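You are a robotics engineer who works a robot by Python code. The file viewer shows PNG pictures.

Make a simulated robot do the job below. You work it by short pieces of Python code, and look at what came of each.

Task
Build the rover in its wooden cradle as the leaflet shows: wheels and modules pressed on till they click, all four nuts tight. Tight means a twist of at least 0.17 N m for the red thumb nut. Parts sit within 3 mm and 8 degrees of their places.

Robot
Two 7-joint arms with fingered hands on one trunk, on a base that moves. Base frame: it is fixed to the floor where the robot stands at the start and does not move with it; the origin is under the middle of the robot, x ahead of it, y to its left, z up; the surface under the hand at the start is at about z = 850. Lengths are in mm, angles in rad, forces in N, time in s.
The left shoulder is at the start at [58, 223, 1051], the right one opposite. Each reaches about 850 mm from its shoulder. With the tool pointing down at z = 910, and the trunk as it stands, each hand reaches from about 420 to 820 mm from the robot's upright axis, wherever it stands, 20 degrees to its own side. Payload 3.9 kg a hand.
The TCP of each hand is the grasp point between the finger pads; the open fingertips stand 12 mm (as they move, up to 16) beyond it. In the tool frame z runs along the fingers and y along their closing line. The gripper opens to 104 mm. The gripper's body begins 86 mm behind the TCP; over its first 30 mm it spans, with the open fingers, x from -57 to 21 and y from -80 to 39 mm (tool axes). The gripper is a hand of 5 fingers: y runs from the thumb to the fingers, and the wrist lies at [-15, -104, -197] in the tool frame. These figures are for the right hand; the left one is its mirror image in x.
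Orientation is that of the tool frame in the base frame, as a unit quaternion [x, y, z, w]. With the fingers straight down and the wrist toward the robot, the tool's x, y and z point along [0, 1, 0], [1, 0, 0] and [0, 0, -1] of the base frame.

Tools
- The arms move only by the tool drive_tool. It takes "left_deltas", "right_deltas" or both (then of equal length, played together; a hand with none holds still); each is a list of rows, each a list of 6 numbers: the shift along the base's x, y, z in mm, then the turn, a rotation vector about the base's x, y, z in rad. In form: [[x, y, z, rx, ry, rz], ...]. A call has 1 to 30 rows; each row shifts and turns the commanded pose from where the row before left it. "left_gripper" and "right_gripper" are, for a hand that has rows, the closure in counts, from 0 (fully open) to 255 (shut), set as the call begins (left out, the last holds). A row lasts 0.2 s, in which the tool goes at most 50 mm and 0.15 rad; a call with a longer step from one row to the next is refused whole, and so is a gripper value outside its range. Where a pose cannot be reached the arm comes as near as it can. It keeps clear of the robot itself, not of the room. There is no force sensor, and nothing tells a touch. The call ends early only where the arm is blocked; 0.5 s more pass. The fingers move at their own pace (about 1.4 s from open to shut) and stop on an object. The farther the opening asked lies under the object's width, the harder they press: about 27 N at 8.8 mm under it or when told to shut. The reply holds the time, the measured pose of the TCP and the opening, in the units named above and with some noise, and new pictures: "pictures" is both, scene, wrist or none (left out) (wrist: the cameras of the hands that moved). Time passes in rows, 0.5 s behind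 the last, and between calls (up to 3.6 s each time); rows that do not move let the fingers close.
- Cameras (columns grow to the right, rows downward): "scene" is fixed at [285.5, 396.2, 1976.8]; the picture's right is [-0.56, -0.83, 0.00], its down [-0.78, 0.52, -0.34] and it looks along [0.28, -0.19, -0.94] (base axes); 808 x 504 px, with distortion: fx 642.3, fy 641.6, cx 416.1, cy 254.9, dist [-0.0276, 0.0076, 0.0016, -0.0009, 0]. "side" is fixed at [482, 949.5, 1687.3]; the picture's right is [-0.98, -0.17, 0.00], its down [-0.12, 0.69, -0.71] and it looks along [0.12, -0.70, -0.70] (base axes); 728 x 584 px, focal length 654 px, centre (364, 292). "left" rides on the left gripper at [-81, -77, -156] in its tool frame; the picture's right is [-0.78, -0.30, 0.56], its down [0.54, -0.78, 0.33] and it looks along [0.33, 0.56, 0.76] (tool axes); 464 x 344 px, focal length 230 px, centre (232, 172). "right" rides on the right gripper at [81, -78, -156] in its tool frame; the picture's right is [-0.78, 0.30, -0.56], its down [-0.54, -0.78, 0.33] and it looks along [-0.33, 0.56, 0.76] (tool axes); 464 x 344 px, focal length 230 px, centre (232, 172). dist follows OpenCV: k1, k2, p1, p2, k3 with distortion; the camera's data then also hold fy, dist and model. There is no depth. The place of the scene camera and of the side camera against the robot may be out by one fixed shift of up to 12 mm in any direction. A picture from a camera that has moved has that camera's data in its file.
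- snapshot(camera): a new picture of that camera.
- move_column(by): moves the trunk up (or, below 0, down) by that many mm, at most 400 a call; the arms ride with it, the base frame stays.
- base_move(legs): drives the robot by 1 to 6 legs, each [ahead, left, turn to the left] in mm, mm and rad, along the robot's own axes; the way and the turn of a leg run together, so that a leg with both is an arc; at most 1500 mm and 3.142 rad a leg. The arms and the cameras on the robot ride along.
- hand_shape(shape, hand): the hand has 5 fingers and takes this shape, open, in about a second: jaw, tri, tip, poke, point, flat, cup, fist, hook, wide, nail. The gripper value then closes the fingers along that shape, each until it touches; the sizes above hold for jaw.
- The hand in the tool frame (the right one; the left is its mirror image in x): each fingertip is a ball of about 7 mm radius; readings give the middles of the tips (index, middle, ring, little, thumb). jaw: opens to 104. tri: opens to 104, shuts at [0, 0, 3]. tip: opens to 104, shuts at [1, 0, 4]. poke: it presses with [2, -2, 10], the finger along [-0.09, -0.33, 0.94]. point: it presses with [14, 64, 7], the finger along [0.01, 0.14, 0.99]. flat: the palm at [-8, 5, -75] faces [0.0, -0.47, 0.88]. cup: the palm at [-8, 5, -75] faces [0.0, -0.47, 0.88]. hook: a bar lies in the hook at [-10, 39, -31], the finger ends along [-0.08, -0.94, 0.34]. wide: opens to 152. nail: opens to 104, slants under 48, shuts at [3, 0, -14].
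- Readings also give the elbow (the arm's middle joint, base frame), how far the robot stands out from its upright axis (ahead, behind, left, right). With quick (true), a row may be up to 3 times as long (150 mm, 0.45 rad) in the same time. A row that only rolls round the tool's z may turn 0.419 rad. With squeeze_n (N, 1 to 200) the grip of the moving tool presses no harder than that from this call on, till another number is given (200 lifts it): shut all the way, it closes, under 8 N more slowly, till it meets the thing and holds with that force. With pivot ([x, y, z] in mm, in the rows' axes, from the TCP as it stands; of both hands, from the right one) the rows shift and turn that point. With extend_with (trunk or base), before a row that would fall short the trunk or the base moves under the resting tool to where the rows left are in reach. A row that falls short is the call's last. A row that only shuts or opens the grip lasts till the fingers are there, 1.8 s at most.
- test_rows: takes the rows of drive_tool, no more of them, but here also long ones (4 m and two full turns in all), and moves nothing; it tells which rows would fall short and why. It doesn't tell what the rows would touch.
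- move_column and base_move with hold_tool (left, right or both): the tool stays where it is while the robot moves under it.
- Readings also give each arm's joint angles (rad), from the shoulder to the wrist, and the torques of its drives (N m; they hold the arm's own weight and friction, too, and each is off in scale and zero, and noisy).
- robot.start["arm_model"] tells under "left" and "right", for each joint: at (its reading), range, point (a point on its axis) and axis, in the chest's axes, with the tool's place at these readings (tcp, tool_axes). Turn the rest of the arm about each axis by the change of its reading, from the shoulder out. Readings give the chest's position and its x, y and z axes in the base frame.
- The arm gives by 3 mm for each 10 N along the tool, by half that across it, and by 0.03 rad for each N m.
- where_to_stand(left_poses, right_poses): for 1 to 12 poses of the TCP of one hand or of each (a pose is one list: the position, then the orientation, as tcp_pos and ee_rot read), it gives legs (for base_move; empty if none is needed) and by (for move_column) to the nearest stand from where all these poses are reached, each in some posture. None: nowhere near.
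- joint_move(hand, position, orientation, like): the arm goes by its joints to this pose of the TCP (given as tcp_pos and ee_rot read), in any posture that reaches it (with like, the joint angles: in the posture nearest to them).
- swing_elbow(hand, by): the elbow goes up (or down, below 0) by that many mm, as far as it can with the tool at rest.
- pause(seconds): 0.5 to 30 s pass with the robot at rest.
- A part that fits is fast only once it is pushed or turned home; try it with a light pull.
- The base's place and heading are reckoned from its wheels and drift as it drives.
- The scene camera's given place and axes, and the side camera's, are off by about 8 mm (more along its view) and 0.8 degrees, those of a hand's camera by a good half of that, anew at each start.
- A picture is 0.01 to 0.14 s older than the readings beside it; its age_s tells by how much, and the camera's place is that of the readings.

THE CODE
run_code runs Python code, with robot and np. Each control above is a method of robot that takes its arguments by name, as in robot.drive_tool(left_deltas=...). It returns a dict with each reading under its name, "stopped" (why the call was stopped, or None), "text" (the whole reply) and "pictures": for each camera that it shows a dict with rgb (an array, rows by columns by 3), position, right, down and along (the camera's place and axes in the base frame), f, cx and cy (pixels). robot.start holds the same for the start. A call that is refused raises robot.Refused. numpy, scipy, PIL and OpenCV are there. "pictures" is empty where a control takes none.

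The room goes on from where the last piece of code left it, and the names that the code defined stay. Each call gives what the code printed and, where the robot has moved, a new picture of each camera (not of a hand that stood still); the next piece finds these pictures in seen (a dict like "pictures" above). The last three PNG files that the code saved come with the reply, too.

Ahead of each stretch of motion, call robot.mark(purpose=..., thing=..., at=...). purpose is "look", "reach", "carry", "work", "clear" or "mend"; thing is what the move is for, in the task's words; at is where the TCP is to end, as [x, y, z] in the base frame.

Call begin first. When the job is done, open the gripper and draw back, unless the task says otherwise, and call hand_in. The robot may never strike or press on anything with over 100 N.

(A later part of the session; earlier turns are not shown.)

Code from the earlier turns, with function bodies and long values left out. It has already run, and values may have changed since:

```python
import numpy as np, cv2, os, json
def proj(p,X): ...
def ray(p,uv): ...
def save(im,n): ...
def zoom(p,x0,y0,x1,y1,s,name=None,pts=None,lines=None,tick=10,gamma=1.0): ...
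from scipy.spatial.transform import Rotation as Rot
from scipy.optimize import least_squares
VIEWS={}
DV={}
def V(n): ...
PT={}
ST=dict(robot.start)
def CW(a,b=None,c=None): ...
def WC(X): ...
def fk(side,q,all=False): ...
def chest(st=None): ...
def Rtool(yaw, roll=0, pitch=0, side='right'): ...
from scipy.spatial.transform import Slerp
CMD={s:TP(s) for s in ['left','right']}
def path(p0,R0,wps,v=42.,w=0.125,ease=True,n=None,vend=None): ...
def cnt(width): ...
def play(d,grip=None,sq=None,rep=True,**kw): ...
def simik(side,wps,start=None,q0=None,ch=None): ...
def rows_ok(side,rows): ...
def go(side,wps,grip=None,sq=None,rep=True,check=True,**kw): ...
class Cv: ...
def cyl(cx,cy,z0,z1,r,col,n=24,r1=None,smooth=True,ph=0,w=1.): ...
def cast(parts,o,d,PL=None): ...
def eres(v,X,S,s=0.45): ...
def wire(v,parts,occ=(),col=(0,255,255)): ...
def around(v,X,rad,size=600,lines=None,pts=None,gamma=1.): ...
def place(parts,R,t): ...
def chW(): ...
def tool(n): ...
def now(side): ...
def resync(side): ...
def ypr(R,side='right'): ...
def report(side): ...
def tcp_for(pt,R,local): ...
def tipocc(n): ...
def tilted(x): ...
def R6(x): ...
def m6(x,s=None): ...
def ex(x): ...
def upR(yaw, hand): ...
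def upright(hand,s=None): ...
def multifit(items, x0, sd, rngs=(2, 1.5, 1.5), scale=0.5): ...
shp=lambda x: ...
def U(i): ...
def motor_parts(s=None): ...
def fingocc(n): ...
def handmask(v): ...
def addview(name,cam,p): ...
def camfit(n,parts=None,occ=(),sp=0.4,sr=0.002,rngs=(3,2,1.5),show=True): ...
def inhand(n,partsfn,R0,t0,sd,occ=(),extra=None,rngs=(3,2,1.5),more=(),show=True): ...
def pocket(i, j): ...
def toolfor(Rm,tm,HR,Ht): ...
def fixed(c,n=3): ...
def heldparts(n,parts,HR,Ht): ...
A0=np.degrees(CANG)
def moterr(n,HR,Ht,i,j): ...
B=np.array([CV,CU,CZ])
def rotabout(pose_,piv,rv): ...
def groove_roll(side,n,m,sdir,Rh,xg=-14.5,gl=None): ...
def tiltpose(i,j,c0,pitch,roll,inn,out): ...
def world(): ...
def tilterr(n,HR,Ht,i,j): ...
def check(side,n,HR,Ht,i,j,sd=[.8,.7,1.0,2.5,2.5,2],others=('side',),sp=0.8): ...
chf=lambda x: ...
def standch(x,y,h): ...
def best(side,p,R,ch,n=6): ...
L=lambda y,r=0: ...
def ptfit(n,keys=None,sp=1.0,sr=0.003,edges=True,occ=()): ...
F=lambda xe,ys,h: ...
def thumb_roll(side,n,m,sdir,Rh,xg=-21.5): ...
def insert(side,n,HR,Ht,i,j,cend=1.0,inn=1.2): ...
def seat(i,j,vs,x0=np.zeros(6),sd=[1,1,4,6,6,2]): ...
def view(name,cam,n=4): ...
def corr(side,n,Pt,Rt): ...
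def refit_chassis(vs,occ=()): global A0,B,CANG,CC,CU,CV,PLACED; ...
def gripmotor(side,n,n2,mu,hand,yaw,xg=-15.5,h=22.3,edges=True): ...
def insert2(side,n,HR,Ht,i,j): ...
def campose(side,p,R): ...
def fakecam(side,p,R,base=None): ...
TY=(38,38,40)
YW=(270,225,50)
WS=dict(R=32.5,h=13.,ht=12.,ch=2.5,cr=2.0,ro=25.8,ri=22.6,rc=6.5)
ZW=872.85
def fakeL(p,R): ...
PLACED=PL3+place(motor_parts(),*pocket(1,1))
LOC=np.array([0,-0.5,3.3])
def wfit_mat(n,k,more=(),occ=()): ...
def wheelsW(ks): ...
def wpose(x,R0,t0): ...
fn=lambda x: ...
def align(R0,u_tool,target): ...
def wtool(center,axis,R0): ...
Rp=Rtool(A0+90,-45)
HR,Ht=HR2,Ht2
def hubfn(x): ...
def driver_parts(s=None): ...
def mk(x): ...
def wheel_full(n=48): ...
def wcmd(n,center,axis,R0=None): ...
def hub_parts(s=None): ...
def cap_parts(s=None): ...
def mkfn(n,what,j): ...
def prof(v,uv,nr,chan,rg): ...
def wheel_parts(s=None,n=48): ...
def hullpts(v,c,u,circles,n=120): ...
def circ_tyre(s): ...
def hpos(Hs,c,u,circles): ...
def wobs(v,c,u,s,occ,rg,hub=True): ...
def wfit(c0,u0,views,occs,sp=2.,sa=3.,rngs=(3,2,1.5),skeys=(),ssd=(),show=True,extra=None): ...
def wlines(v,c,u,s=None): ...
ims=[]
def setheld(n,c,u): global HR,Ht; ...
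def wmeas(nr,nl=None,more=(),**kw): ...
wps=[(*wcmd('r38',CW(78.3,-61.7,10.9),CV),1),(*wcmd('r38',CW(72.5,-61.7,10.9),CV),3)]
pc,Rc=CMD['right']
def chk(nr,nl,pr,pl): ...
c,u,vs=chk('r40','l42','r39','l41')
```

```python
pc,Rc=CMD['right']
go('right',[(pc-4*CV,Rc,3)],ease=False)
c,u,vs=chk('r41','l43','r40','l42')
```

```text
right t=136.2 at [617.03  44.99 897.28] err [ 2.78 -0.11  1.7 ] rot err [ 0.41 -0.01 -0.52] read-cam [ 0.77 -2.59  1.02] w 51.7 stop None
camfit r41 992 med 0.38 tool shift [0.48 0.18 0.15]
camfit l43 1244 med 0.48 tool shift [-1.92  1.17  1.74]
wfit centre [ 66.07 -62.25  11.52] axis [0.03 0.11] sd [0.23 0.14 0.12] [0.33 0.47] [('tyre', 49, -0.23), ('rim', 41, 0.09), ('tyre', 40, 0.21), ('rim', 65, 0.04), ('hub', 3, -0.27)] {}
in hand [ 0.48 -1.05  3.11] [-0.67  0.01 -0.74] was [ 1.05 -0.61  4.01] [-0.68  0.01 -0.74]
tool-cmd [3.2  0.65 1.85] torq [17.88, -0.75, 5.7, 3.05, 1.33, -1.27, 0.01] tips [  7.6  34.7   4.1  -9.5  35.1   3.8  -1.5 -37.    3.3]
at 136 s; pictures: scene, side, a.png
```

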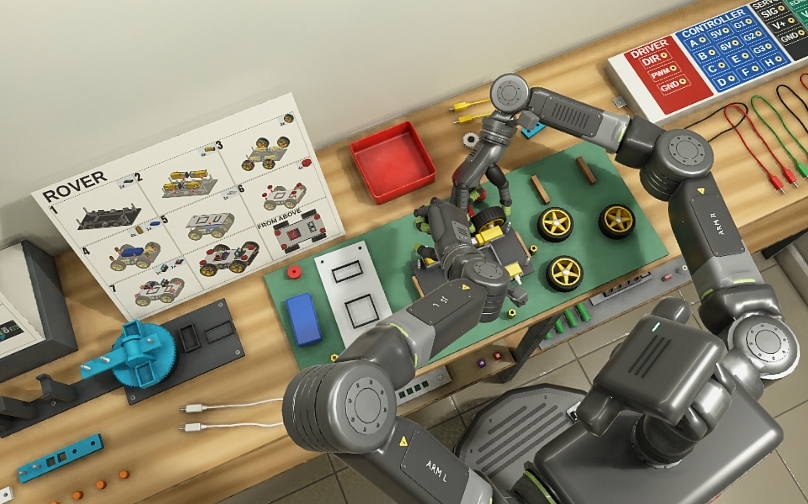

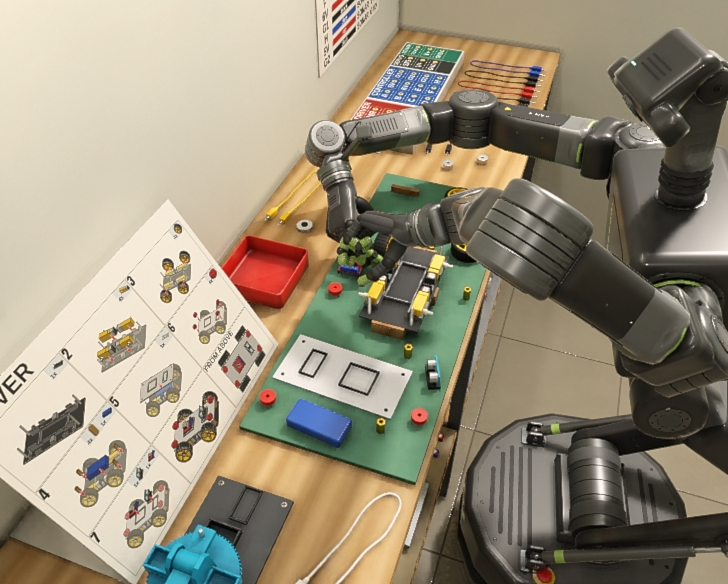

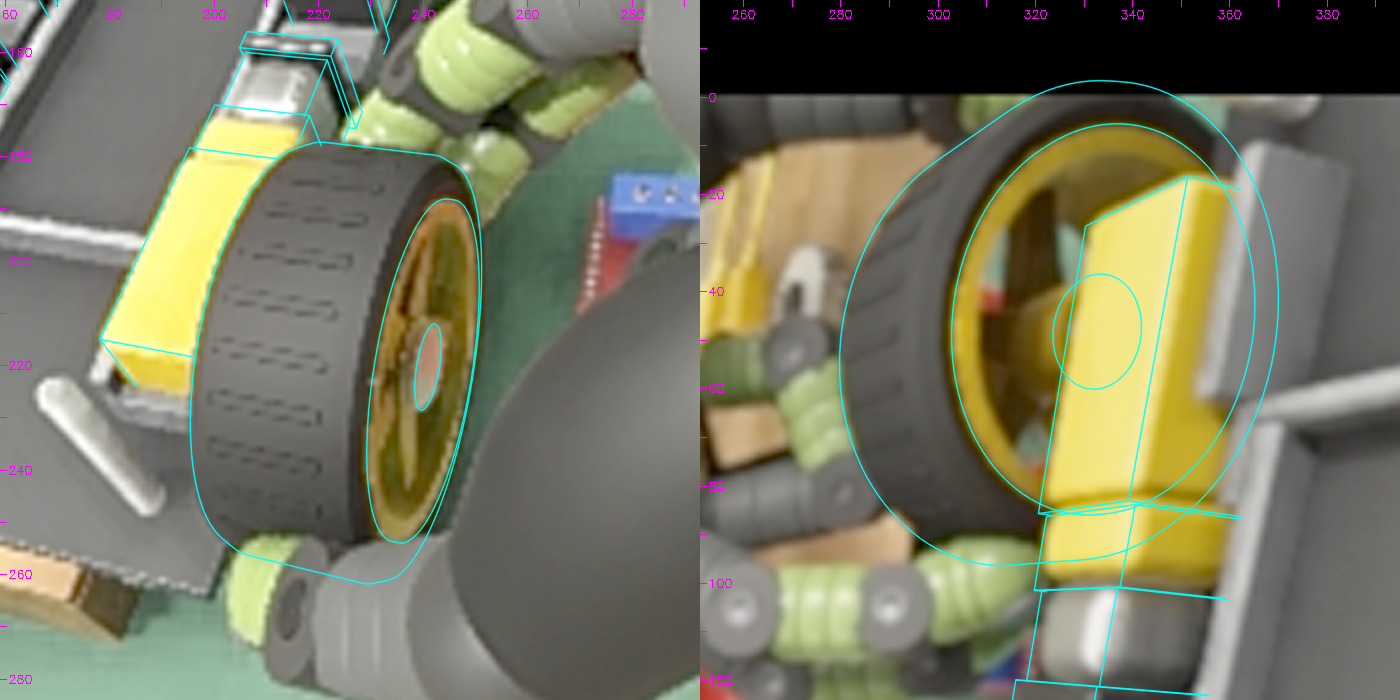

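```python
def force(side,st0,st1=None):
    st1=st1 or ST; c,Rc_=chest(); q=np.array(st1[side+'_joint angles']); P_,R_,pts,axs=fk(side,q,True)
    J=np.cross(axs,(P_-pts)/1000)@Rc_.T; Ja=axs@Rc_.T; d=np.array(st1[side+'_joint torques'])-np.array(st0[side+'_joint torques'])
    sg=np.array([.7,.6,.4,.25,.1,.1,.04]); A=np.hstack([J,Ja]); pr=np.array([50,50,50,.15,.15,.15])
    x=np.linalg.lstsq(np.vstack([A/sg[:,None],np.diag(1/pr)]),np.r_[d/sg,np.zeros(6)],rcond=None)[0]
    return x[:3]   # force the hand exerts, base axes
for n in('r39','r40','r41'): print(n,B@force('right',VIEWS['r38']['st'],VIEWS[n]['st']))
pc,Rc=CMD['right']
go('right',[(pc-4*CV,Rc,3)],ease=False)
c,u,vs=chk('r42','l44','r41','l43'); print(B@force('right',VIEWS['r38']['st']))
```

```text
r39 [ 0.12 -0.59 -0.37]
r40 [-0.99 -0.66  0.26]
r41 [-6.91 -2.   -0.45]
right t=136.8 at [616.94  43.7  897.73] err [ 6.63 -2.12  2.16] rot err [ 0.29 -0.2  -0.76] read-cam [ 0.26 -0.5   1.97] w 51.7 stop None
camfit r42 1001 med 0.38 tool shift [-0.08  1.36  0.57]
camfit l44 1288 med 0.49 tool shift [-1.9   1.16  1.75]
wfit centre [ 66.12 -62.4   11.78] axis [0.13 0.58] sd [0.22 0.14 0.11] [0.33 0.45] [('tyre', 48, -0.24), ('rim', 40, 0.12), ('tyre', 41, 0.22), ('rim', 66, 0.01), ('hub', 6, -0.46)] {}
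in hand [-0.42 -0.97  3.03] [-0.67  0.02 -0.74] was [ 0.48 -1.05  3.11] [-0.67  0.01 -0.74]
tool-cmd [6.58 0.42 2.72] torq [17.11, -1.35, 5.44, 4.49, 1.79, -1.95, 0.07] tips [  7.2  35.3   3.4  -9.5  35.1   3.8  -2.3 -36.4   2.6]
[-11.74  -2.29  -0.27]
at 137 s; pictures: scene, side, a.png
```

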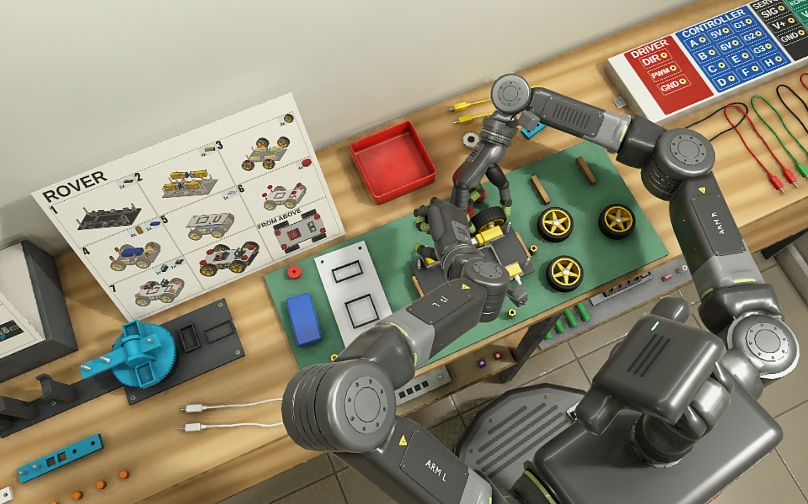

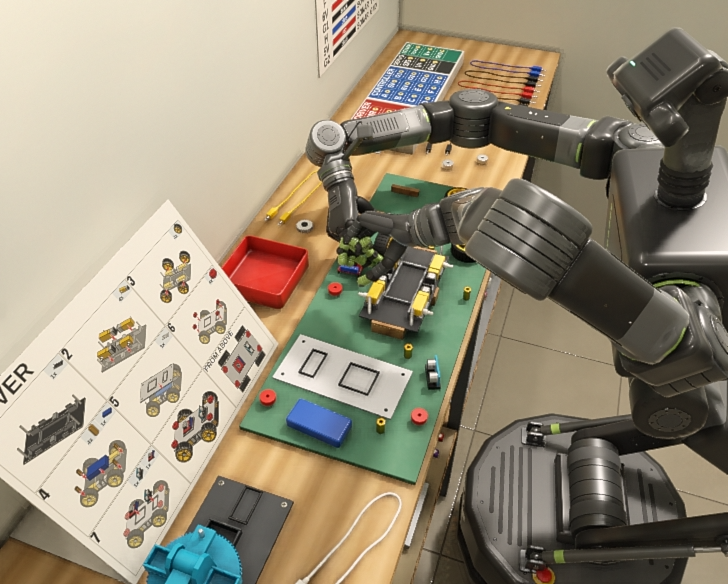

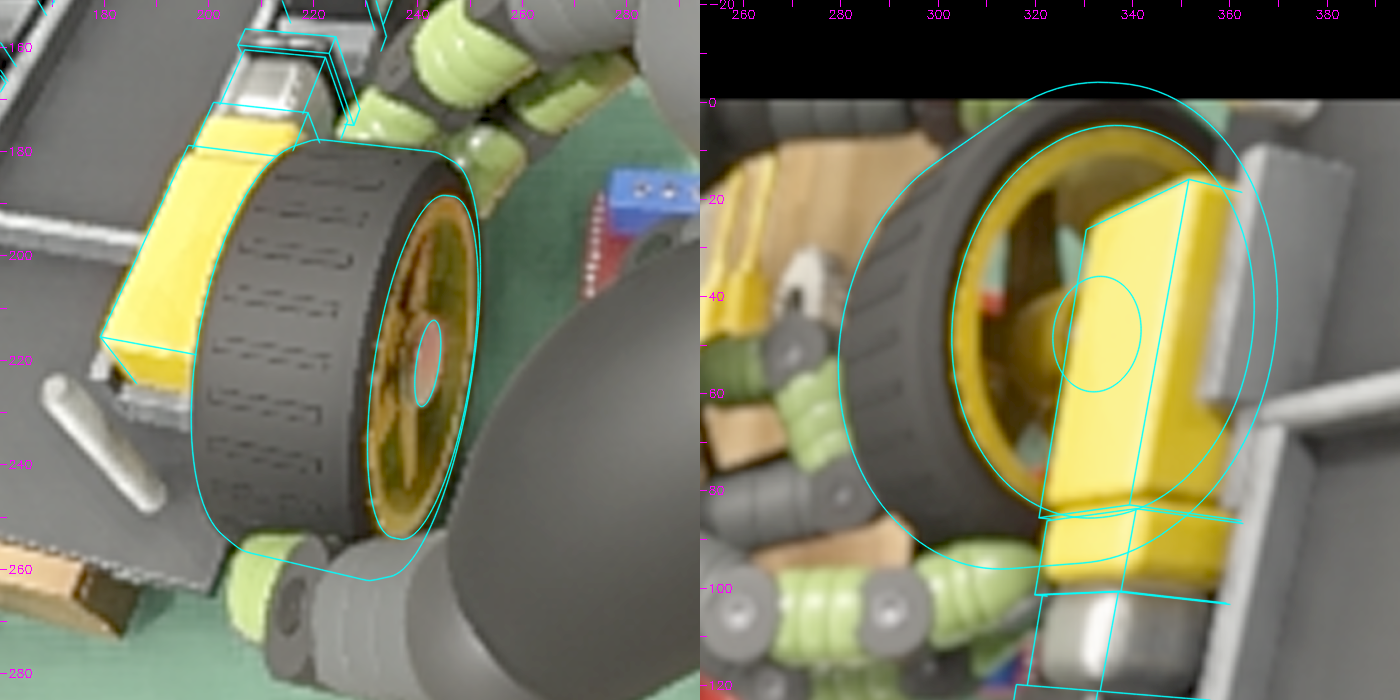

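```python
pc,Rc=CMD['right']
go('right',[(pc+8*CV,Rc,2),(pc+12.5*CV,Rc,2)],ease=False)
c,u,vs=chk('r43','l45','r40','l42'); print(B@force('right',VIEWS['r38']['st']))
m=seat(1,-1,vs)
```

```text
right t=137.8 at [620.94  44.19 897.86] err [-1.68  0.6   2.29] rot err [ 0.46  0.13 -0.07] read-cam [-1.34 -1.09 -0.36] w 51.3 stop None
camfit r43 1012 med 0.38 tool shift [-0.94  0.45 -0.62]
camfit l45 1270 med 0.41 tool shift [-2.59  0.27  1.17]
wfit centre [ 66.96 -61.78  11.54] axis [-0.18 -0.3 ] sd [0.21 0.15 0.12] [0.33 0.45] [('tyre', 49, -0.36), ('rim', 44, 0.03), ('tyre', 45, 0.61), ('rim', 66, 0.1), ('hub', 5, -1.15)] {}
in hand [ 1.75 -0.49  4.19] [-0.68  0.   -0.73] was [-0.42 -0.97  3.03] [-0.67  0.02 -0.74]
tool-cmd [-2.76  0.57  1.66] torq [19.3, 0.95, 6.68, 0.3, 0.71, 0.43, -0.11] tips [  7.8  34.9   4.   -8.1  35.8   4.1   1.5 -36.6   2.9]
[ 3.29 -0.34 -0.15]
fit [ 0.71 -0.06 -0.46  0.71 -1.62  0.38] sd [0.18 0.13 0.14 0.44 0.56 0.45] [(101, 0.52), (128, 0.23)]
at 138 s; pictures: scene, right, side, a.png
```

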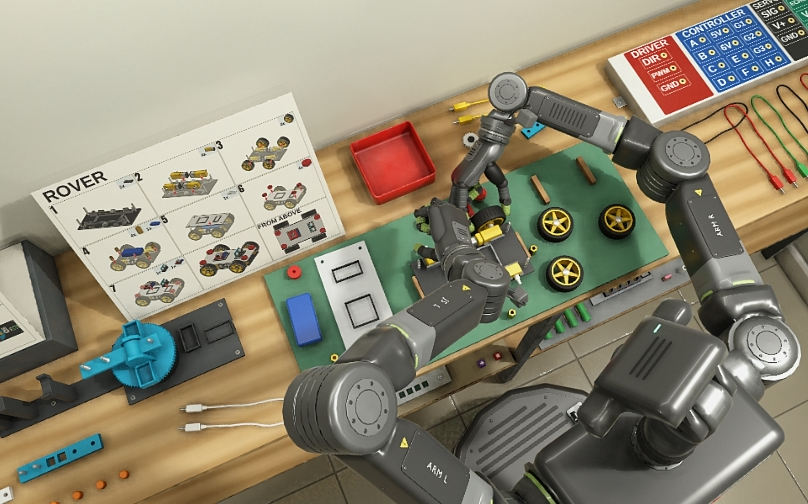

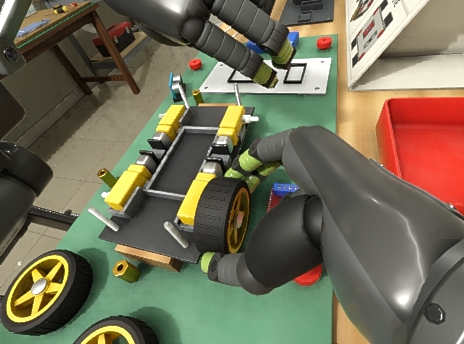

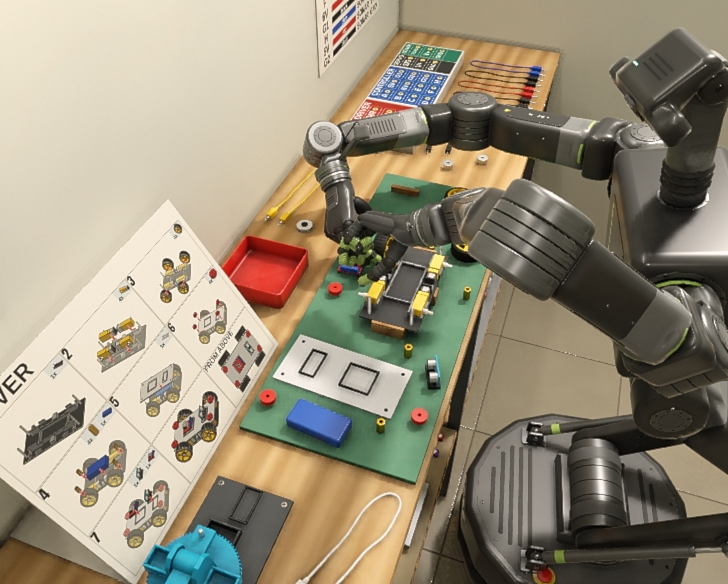

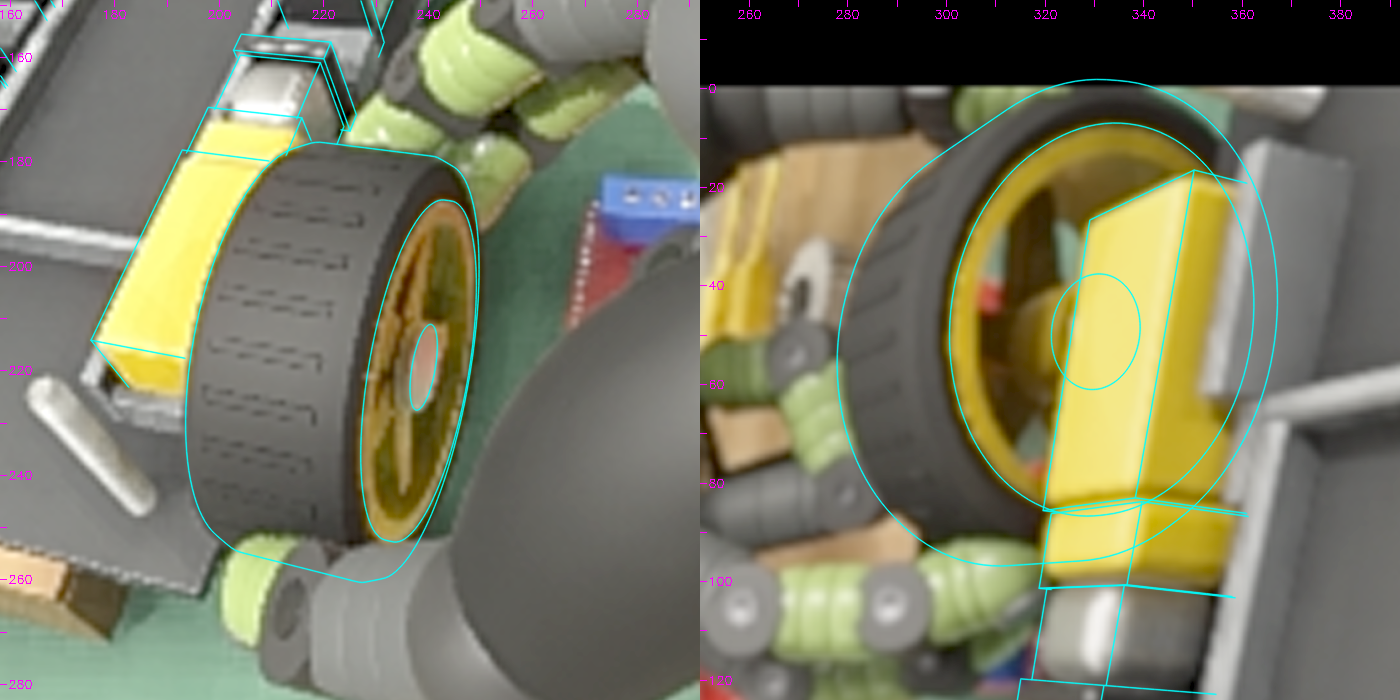

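```python
WON=[]
def wheel_on(i,j): return place(wheel_parts(n=24),align(np.eye(3),np.array([0,0,1.]),i*CV),CW(i*66.6,j*61.7,10.6))
pc,Rc=CMD['right']; p0=pc-3.5*CV-[0,0,0.7]
Rg=Rtool(145,45); pg=tcp_for([*PT['w4'][:2],ZW+1.7],Rg,LOC); off=VIEWS['r35']['cmd'][0]-tool('r35')[0]
robot.mark(purpose='clear',thing='wheel',at=(p0+[0,0,60]).round().tolist())
go('right',[(p0,Rc,1)],rep=False)
pl,Rl=CMD['left']; pl2=CW(5,178,78)
Rmid=Slerp([0,1],Rot.from_matrix([Rc,Rg]))(0.35).as_matrix()
wr=[(p0+[0,0,1],Rc,2.5),(p0+6*CV+[0,0,14],Rc,1.2),(p0+14*CV+[0,0,48],Rc,1.2)]
rr=path(*CMD['right'],wr,ease=False)[0]; rl=path(pl,Rl,[(pl2,Rl)],n=len(rr))[0]
print(rows_ok('right',rr),rows_ok('left',rl))
wr2=[(np.r_[0.6*p0[:2]+0.4*pg[:2],975],Rmid),(pg+off+[0,0,55],Rg),(pg+off+[0,0,30],Rg,1.2)]
simik('right',wr+wr2); simik('left',[(pl2,Rl)])
play({'right':rr,'left':rl},{'right':cnt(84)})
robot.mark(purpose='reach',thing='wheel',at=pg.round().tolist())
go('right',wr2)
PLACED=PLACED+wheel_on(1,-1)
v=view('r44','right')
v=camfit('r44',parts=wheelsW(['w1','w2','w4']),occ=fingocc('r44'),sp=1.2,sr=0.003)
print(tool('r44')[0]-pg)
vl=view('l46','left',n=6); vl=camfit('l46',parts=world(),sp=2,sr=0.004)
save(np.hstack([zoom(v,0,0,464,344,1.6,lines=wire(v,wheelsW(['w1','w2','w4']))),zoom(vl,0,0,464,344,1.6)]),'a.png')
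```

```text
every row is in reach every row is in reach
[619.  44. 896.] q [ 1.63  0.45 -1.45  1.01  2.45 -1.61 -0.52] err 0.0 0.000 elbow [ 485. -228. 1018.] wrist [ 753.  -86. 1018.]
[625.  43. 909.] q [ 1.66  0.43 -1.45  0.97  2.46 -1.64 -0.52] err 0.0 0.000 elbow [ 488. -223. 1025.] wrist [ 759.  -88. 1031.]
[633.  42. 943.] q [ 1.71  0.4  -1.44  0.91  2.48 -1.7  -0.49] err 0.0 0.000 elbow [ 492. -215. 1043.] wrist [ 767.  -89. 1065.]
[566. -38. 975.] q [ 1.72  0.82 -1.27  1.5   2.42 -1.6  -0.88] err 0.0 0.000 elbow [ 421. -330. 1048.] wrist [ 661. -165. 1133.]
[ 485. -162.  931.] q [ 1.33  1.54 -1.05  1.95  2.55 -1.46 -2.39] err 0.0 0.000 elbow [ 213. -431. 1046.] wrist [ 496. -328. 1081.]
[ 485. -162.  906.] q [ 1.29  1.54 -1.09  1.96  2.53 -1.42 -2.45] err 0.0 0.000 elbow [ 211. -431. 1045.] wrist [ 496. -328. 1056.]
[598. 292. 962.] q [ 2.7   0.76 -2.39  2.44  0.77 -0.97  0.98] err 0.0 0.000 elbow [ 336.  558. 1243.] wrist [ 427.  303. 1107.]
right t=140.6 at [634.52  41.64 943.71] err [ 1.57 -0.08  0.83] rot err [ 0.21  0.04 -0.15] read-cam [-1.52 -0.64  0.49] w 84.1 stop None
left t=140.6 at [598.05 291.88 961.98] err [ 0.51 -0.07 -0.18] rot err [ 0.08 -0.06  0.04] read-cam [-1.15 -0.28  2.32] w 35.1 stop None
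right t=144.5 at [ 486.14 -163.29  906.55] err [ 1.46 -0.82  0.88] rot err [0.37 0.34 0.28] read-cam [-2.04 -0.51 -0.55] w 84.1 stop None
camfit r44 343 med 0.26 tool shift [-1.2   2.76  0.06]
[-0.34  0.83 29.72]
camfit l46 707 med 0.39 tool shift [-3.3   1.42  2.66]
at 145 s; pictures: scene, right, left, side, a.png
```

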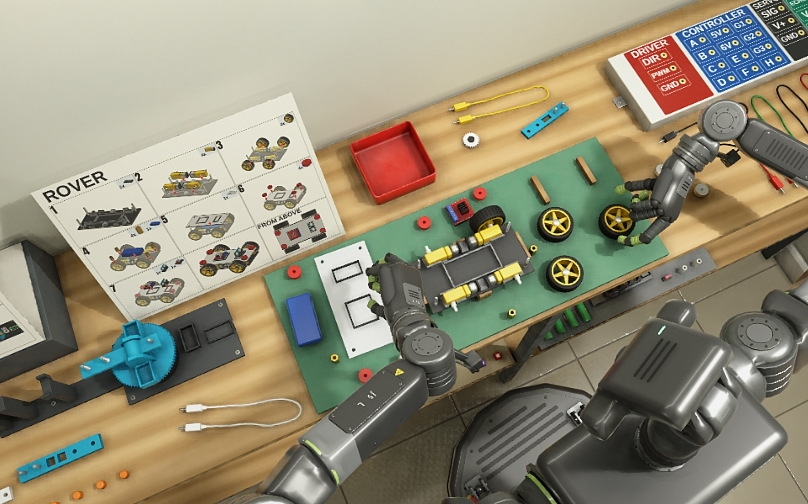

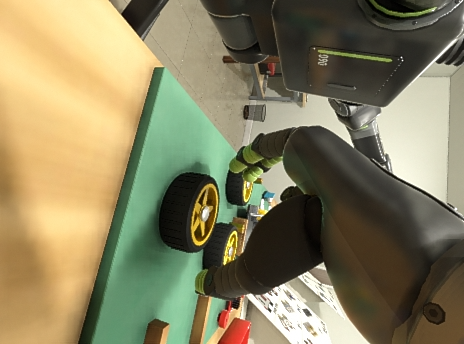

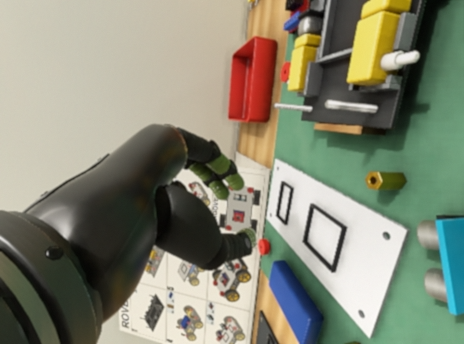

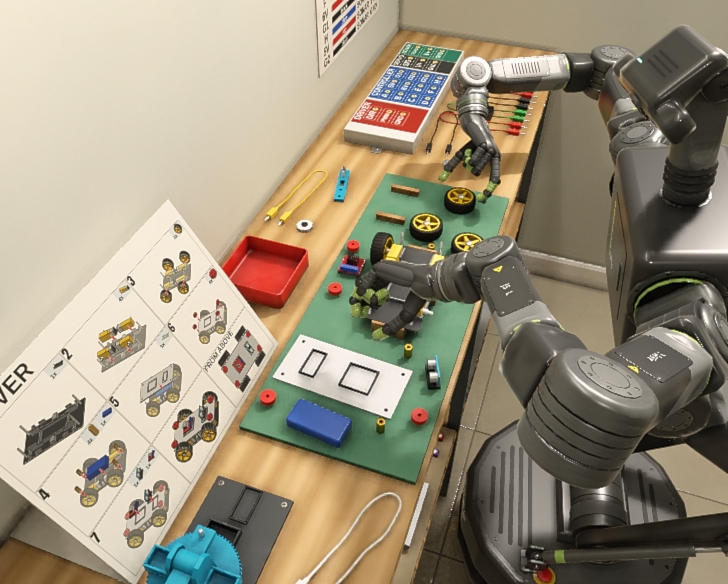

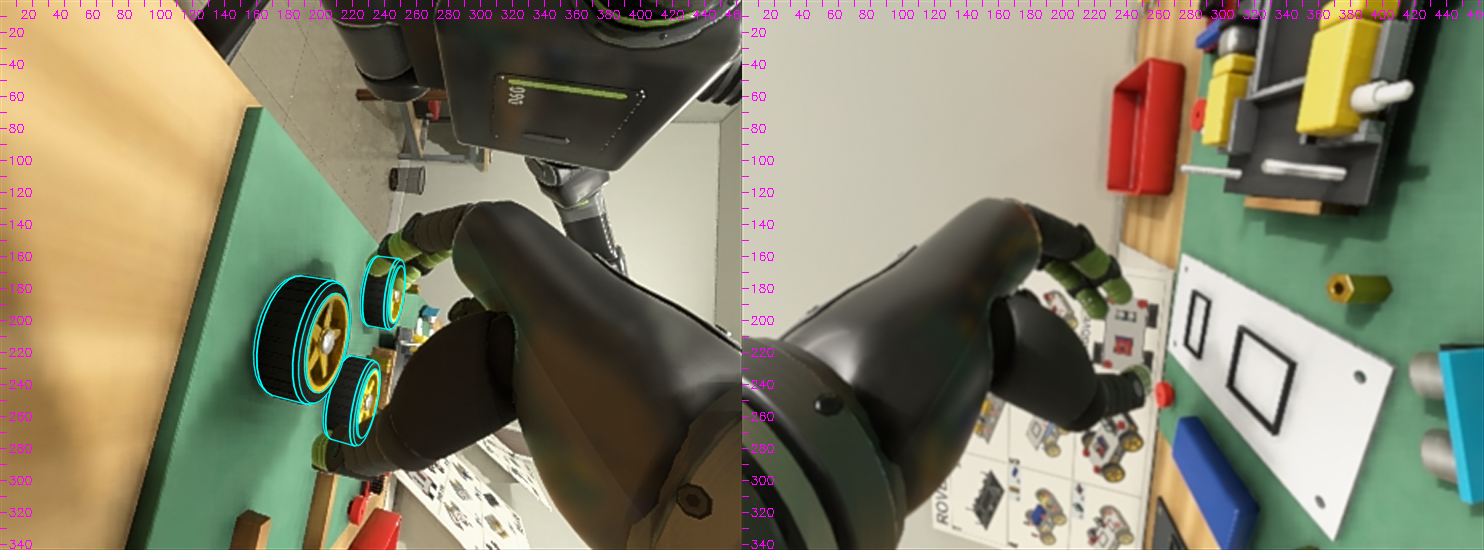

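```python
sc=fixed('scene'); sd_=fixed('side')
PLACED=PLACED[:-5]; refit_chassis([sc],occ=wheel_on(1,-1))
cw,uw,_=wfit(CW(66.6,-61.7,10.6),CV,[sc,sd_],[world()]*2,sa=5)
PLACED=PLACED+place(wheel_parts(n=24),align(np.eye(3),np.array([0,0,1.]),uw),cw)
save(np.hstack([around(v_,cw,60,600,lines=wlines(v_,cw,uw)+wire(v_,PLACED[:-5],chW()),gamma=.7) for v_ in(sc,sd_)]),'b.png')
p1,R1=corr('right','r44',pg,Rg)
go('right',[(p1,R1,3)])
go('right',[(p1,R1,1)],grip=255,sq=25)
print(ST['right_fingertips'])
```

```text
fit [ 0.53 -0.11  0.32] sd [0.11 0.15 0.12] [(564, 0.25)]
chassis [561.35 117.49 884.16] -9.962635304659225
wfit centre [ 66.56 -61.09   9.81] axis [-0.24 -5.69] sd [0.51 0.58 0.91] [0.82 1.34] [('tyre', 85, 0.01), ('rim', 75, 0.01), ('tyre', 85, 0.12), ('rim', 63, -0.13)] {}
right t=145.7 at [ 486.04 -164.44  875.66] err [ 1.02 -1.13 -0.29] rot err [0.05 0.19 0.11] read-cam [-0.34  0.04  0.04] w 84.0 stop None
right t=147.3 at [ 484.05 -164.41  877.61] err [-0.97 -1.11  1.66] rot err [0.07 0.36 0.12] read-cam [ 0.95 -0.69 -1.21] w 57.4 stop None
[[8.1, 36.1, 4.2], [-9.0, 36.9, 2.9], [-24.5, -7.1, -57.4], [-35.3, -7.4, -63.6], [-0.6, -36.2, 3.1]]
at 147 s; pictures: scene, right, side, b.png
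```

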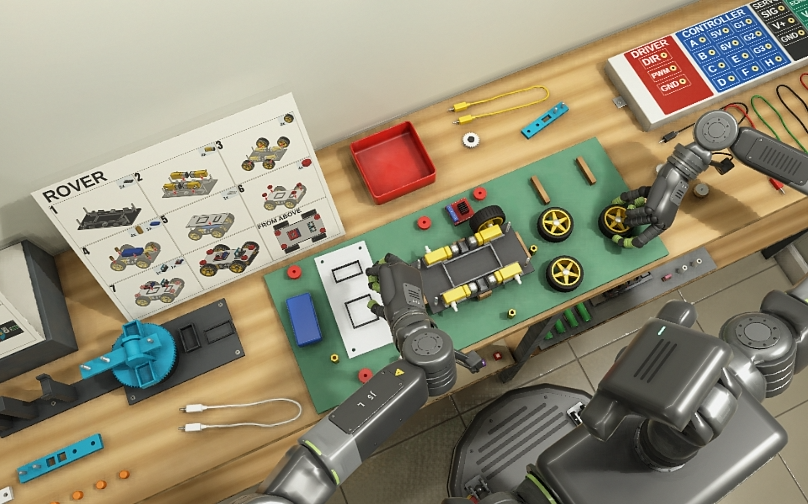

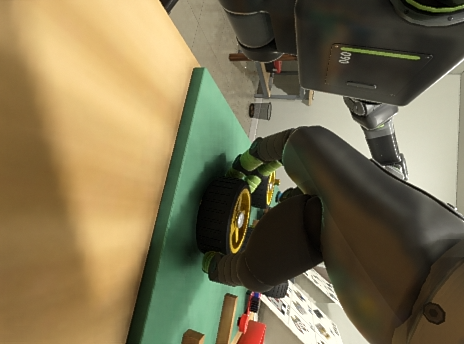

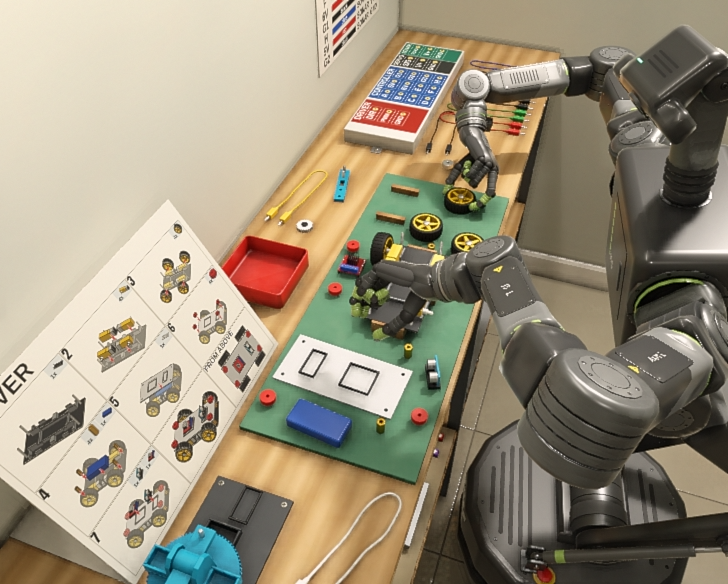

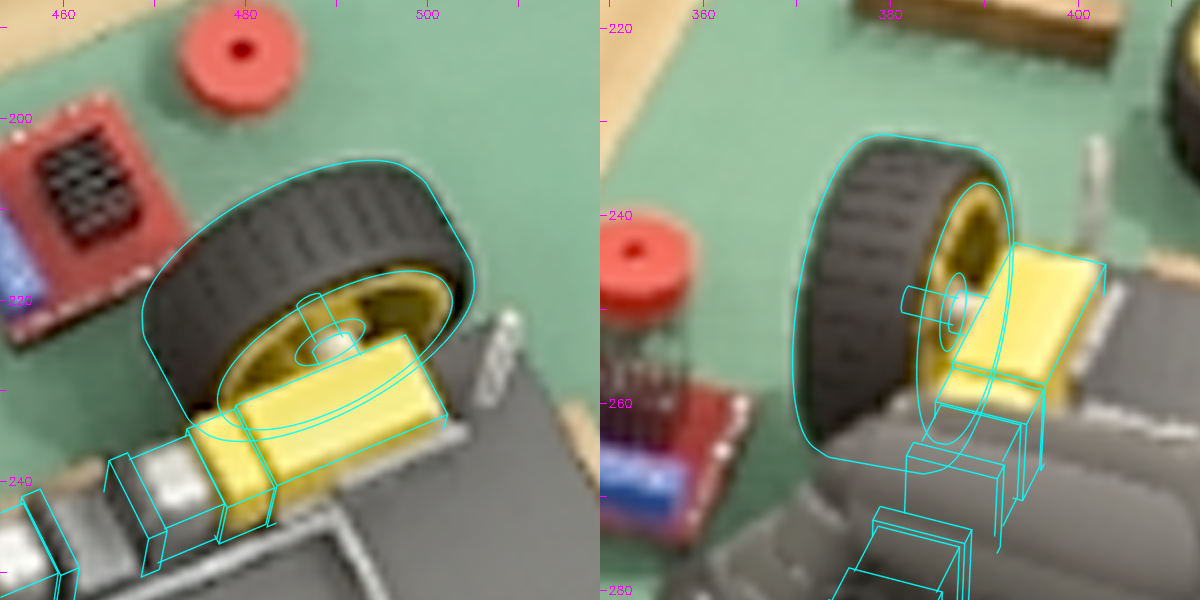

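```python
Ht=np.array([1.5,-0.6,4.1]); HR=align(np.eye(3),np.array([0,0,1.]),np.array([-0.68,0,-0.733])/np.linalg.norm([-0.68,0,-0.733]))
Rp=Rtool(A0+90,-45); ph,Rh=wtool(CW(84,61.7,22),CV,Rp)
pc,Rc=CMD['right']
robot.mark(purpose='carry',thing='wheel',at=wtool(CW(68,61.7,11),CV,Rp)[0].round().tolist())
sl=Slerp([0,1],Rot.from_matrix([Rc,Rh]))
wps=[(pc+[0,0,12],Rc,1.5),(pc+[3,3,48],Rc,1.2),(np.array([580,-50,980.]),sl(0.4).as_matrix()),(CW(92,10,90),sl(0.85).as_matrix()),(ph+[0,0,25]+2*CV,Rh),(ph,Rh,2)]
simik('right',wps)
go('right',wps)
view('r45','right'); view('l47','left',n=6); DV['l47']=DV['l46'].copy()
c,u,vs=wmeas('r45','l47',rngs=(4,3,2,1.5))
PLm=PLACED; PLACED=PLACED[:18]+PLACED[24:]; m=seat(1,1,vs+[fixed('scene')]); PLACED=PLm; print('tip',WC(m[-1].v[12:].mean(0)))
save(np.hstack([around(v,c,60,700,lines=wlines(v,c,u)+wire(v,m,chW()+heldparts('r45',wheel_parts(n=24),HR,Ht)),gamma=.6) for v in vs]),'a.png')
```

```text
[ 485. -163.  888.] q [ 1.2   1.53 -1.06  1.96  2.49 -1.38 -2.49] err 0.1 0.000 elbow [ 210. -432. 1044.] wrist [ 495. -328. 1040.]
[ 488. -160.  924.] q [ 1.26  1.52 -1.    1.95  2.52 -1.44 -2.39] err 0.0 0.000 elbow [ 216. -431. 1045.] wrist [ 498. -325. 1076.]
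[580. -50. 980.] q [ 1.63  0.86 -1.11  1.56  2.32 -1.59 -1.28] err 0.0 0.000 elbow [ 406. -342. 1037.] wrist [ 639. -185. 1149.]
[654. 111. 974.] q [ 1.77  0.18 -1.35  0.71  2.37 -1.7  -0.69] err 0.0 0.000 elbow [ 505. -145. 1066.] wrist [ 774.  -14. 1115.]
[661. 163. 933.] q [ 1.72 -0.12 -1.4   0.21  2.39 -1.81 -0.64] err 0.1 0.000 elbow [ 502.  -46. 1052.] wrist [ 795.   34. 1056.]
[659. 164. 908.] q [ 1.68 -0.09 -1.41  0.28  2.38 -1.76 -0.64] err 0.1 0.000 elbow [ 504.  -56. 1037.] wrist [ 793.   34. 1031.]
right t=152.6 at [659.69 163.88 909.4 ] err [0.87 0.26 1.55] rot err [ 0.12 -0.13 -0.33] read-cam [-1.79 -0.38 -0.5 ] w 50.8 stop None
camfit r45 1078 med 0.39 tool shift [-0.97  0.43 -0.57]
camfit l47 696 med 0.46 tool shift [-3.84  1.33  2.4 ]
wfit centre [84.03 62.33 22.36] axis [-0.63 -0.28] sd [0.19 0.14 0.14] [0.39 0.47] [('tyre', 37, -0.14), ('rim', 45, 0.12), ('tyre', 49, 0.24), ('rim', 77, -0.11), ('hub', 41, -0.02)] {}
in hand [ 0.88 -0.65  4.34] [-0.68 -0.01 -0.73] was [ 1.5 -0.6  4.1] [-0.68  0.   -0.73]
fit [ 0.72  0.03 -0.57 -0.07 -2.51  0.65] sd [0.2  0.14 0.15 0.48 0.72 0.5 ] [(144, 0.36), (101, 0.26), (63, 0.25)]
tip [67.11 61.39 11.74]
at 153 s; pictures: scene, right, side, a.png
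```

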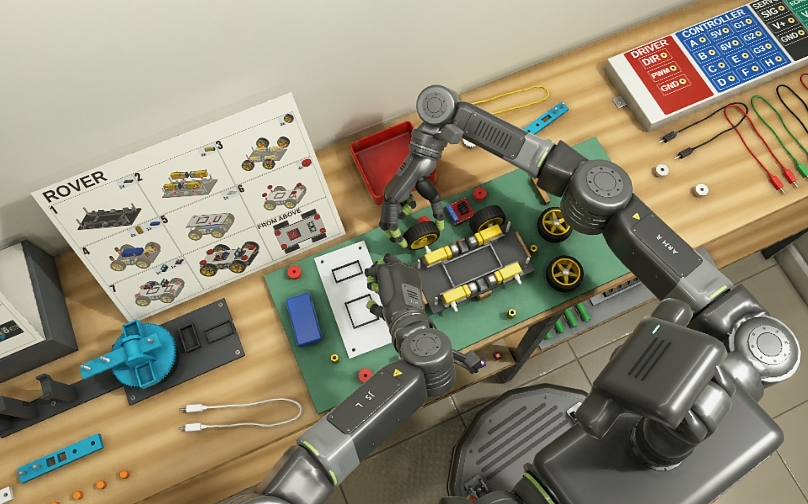

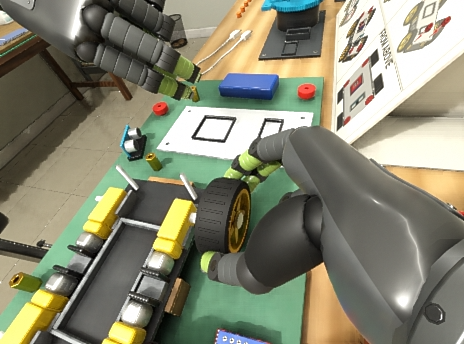

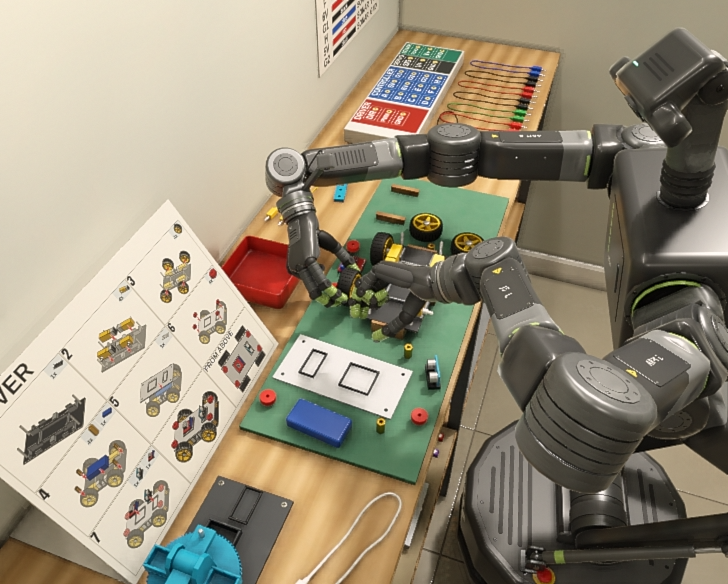

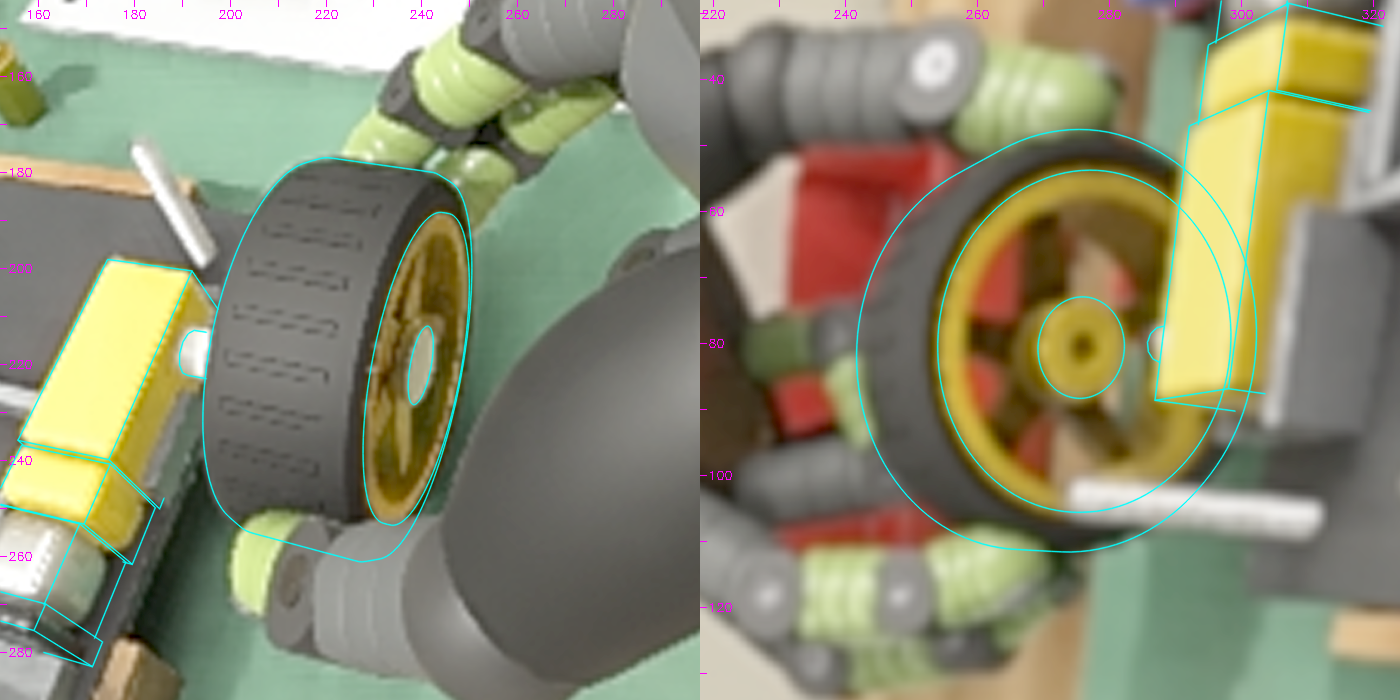

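```python
robot.mark(purpose='work',thing='wheel',at=wtool(CW(66,61.5,11),CV,Rp)[0].round().tolist())
wps=[(*wcmd('r45',CW(82.5,61.5,13),CV),1.5),(*wcmd('r45',CW(80,61.5,10.9),CV),1.5),(*wcmd('r45',CW(76,61.5,10.9),CV),2),(*wcmd('r45',CW(69,61.5,10.9),CV),3)]
go('right',wps,ease=False)
c,u,vs=chk('r46','l48','r45','l47'); print(B@force('right',VIEWS['r45']['st']))
```

```text
right t=154.5 at [643.58 166.04 898.42] err [-0.29  0.59  2.01] rot err [ 0.12  0.26 -0.45] read-cam [-0.98 -1.44  0.38] w 50.8 stop None
camfit r46 1028 med 0.4 tool shift [-0.63  0.42 -0.8 ]
camfit l48 676 med 0.47 tool shift [-3.85  1.23  2.35]
wfit centre [68.17 61.54 11.32] axis [-0.05 -0.72] sd [0.23 0.19 0.16] [0.38 0.51] [('tyre', 53, -0.15), ('rim', 45, 0.09), ('tyre', 45, 0.37), ('rim', 44, -0.11), ('hub', 6, 0.43)] {}
in hand [ 0.96 -0.81  4.18] [-0.69 -0.   -0.73] was [ 0.88 -0.65  4.34] [-0.68 -0.01 -0.73]
tool-cmd [-1.09  0.84  1.21] torq [19.66, -0.04, 4.92, 1.27, 0.93, 0.05, -0.04] tips [  8.6  34.7   4.9  -7.8  36.6   4.   -0.1 -36.6   3.6]
[ 1.11 -0.32  0.43]
at 155 s; pictures: scene, right, side, a.png
```

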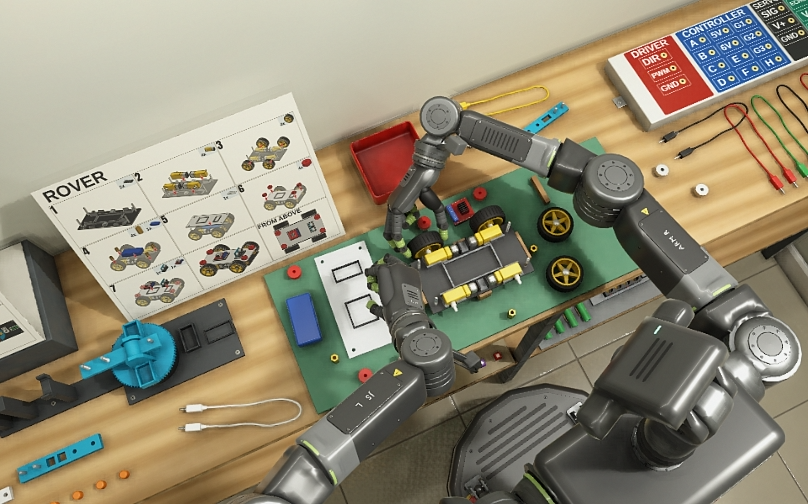

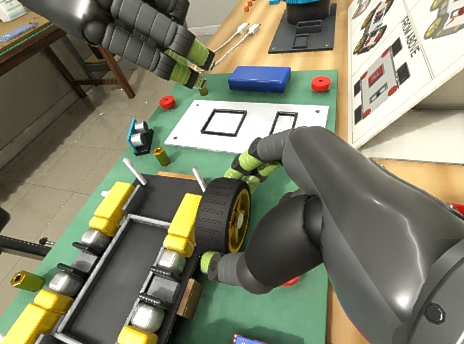

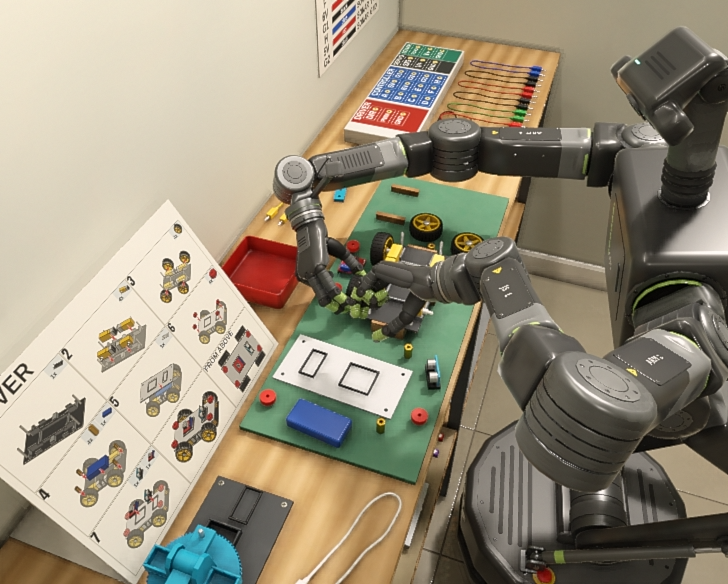

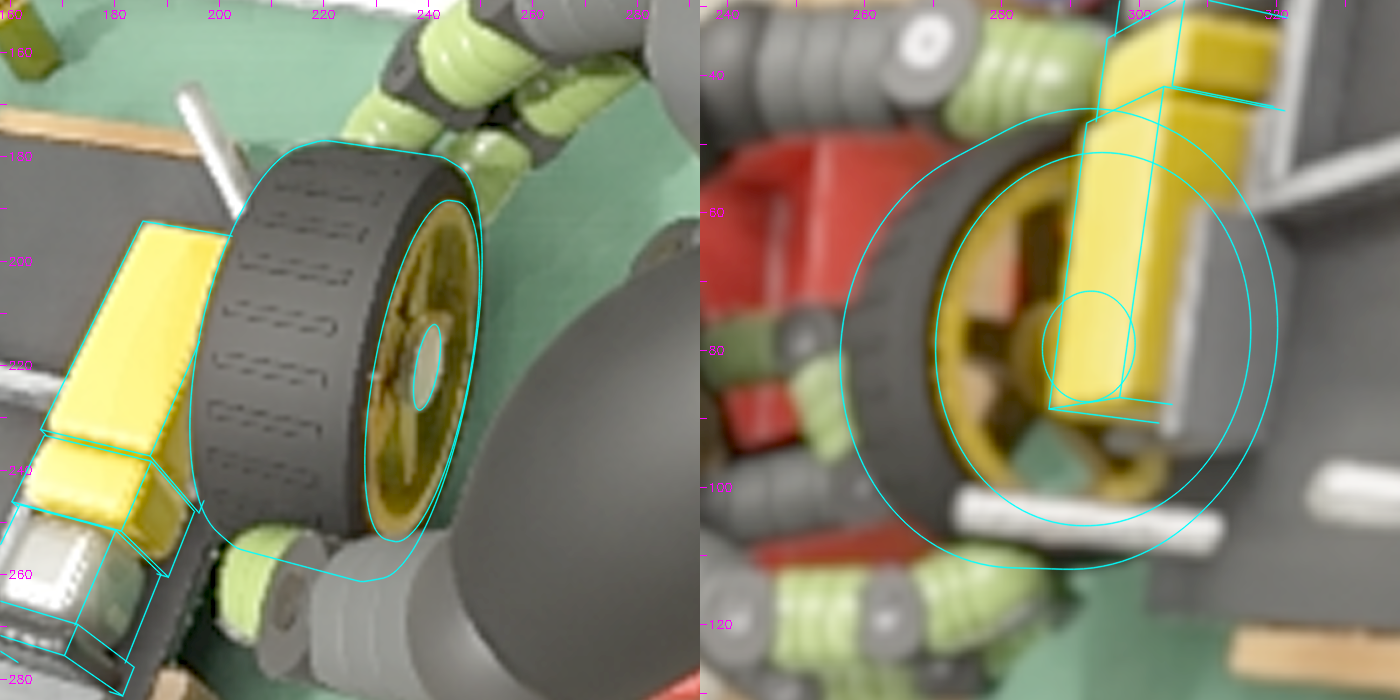

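```python
pc,Rc=CMD['right']; pfree=pc.copy()
go('right',[(pc-5*CV-[0,0,.4],Rc,2),(pc-12.5*CV-[0,0,1.2],Rc,4)],ease=False)
c,u,vs=chk('r47','l49','r46','l48'); print(B@force('right',VIEWS['r46']['st']))
```

```text
right t=156.2 at [638.68 165.37 899.92] err [ 7.11 -2.24  4.71] rot err [ 0.2  -0.01 -0.98] read-cam [-1.08  0.43 -1.42] w 51.5 stop None
camfit r47 961 med 0.4 tool shift [ 0.48  1.02 -0.37]
camfit l49 667 med 0.37 tool shift [-0.34 -0.15  3.12]
wfit centre [66.19 61.51 11.86] axis [ 0.12 -0.47] sd [0.27 0.2  0.17] [0.41 0.6 ] [('tyre', 51, -0.26), ('rim', 40, 0.12), ('tyre', 45, 0.33), ('rim', 43, -0.07)] {}
in hand [-1.22 -0.15  3.86] [-0.69  0.02 -0.72] was [ 0.96 -0.81  4.18] [-0.69 -0.   -0.73]
tool-cmd [7.69 0.11 4.34] torq [15.06, -4.07, 3.5, 4.39, 1.04, -2.44, -0.08] tips [  7.8  34.7   4.5  -9.7  36.1   3.9  -1.9 -35.7   3. ]
[-13.2   -3.77  -4.1 ]
at 156 s; pictures: scene, right, side, a.png
```

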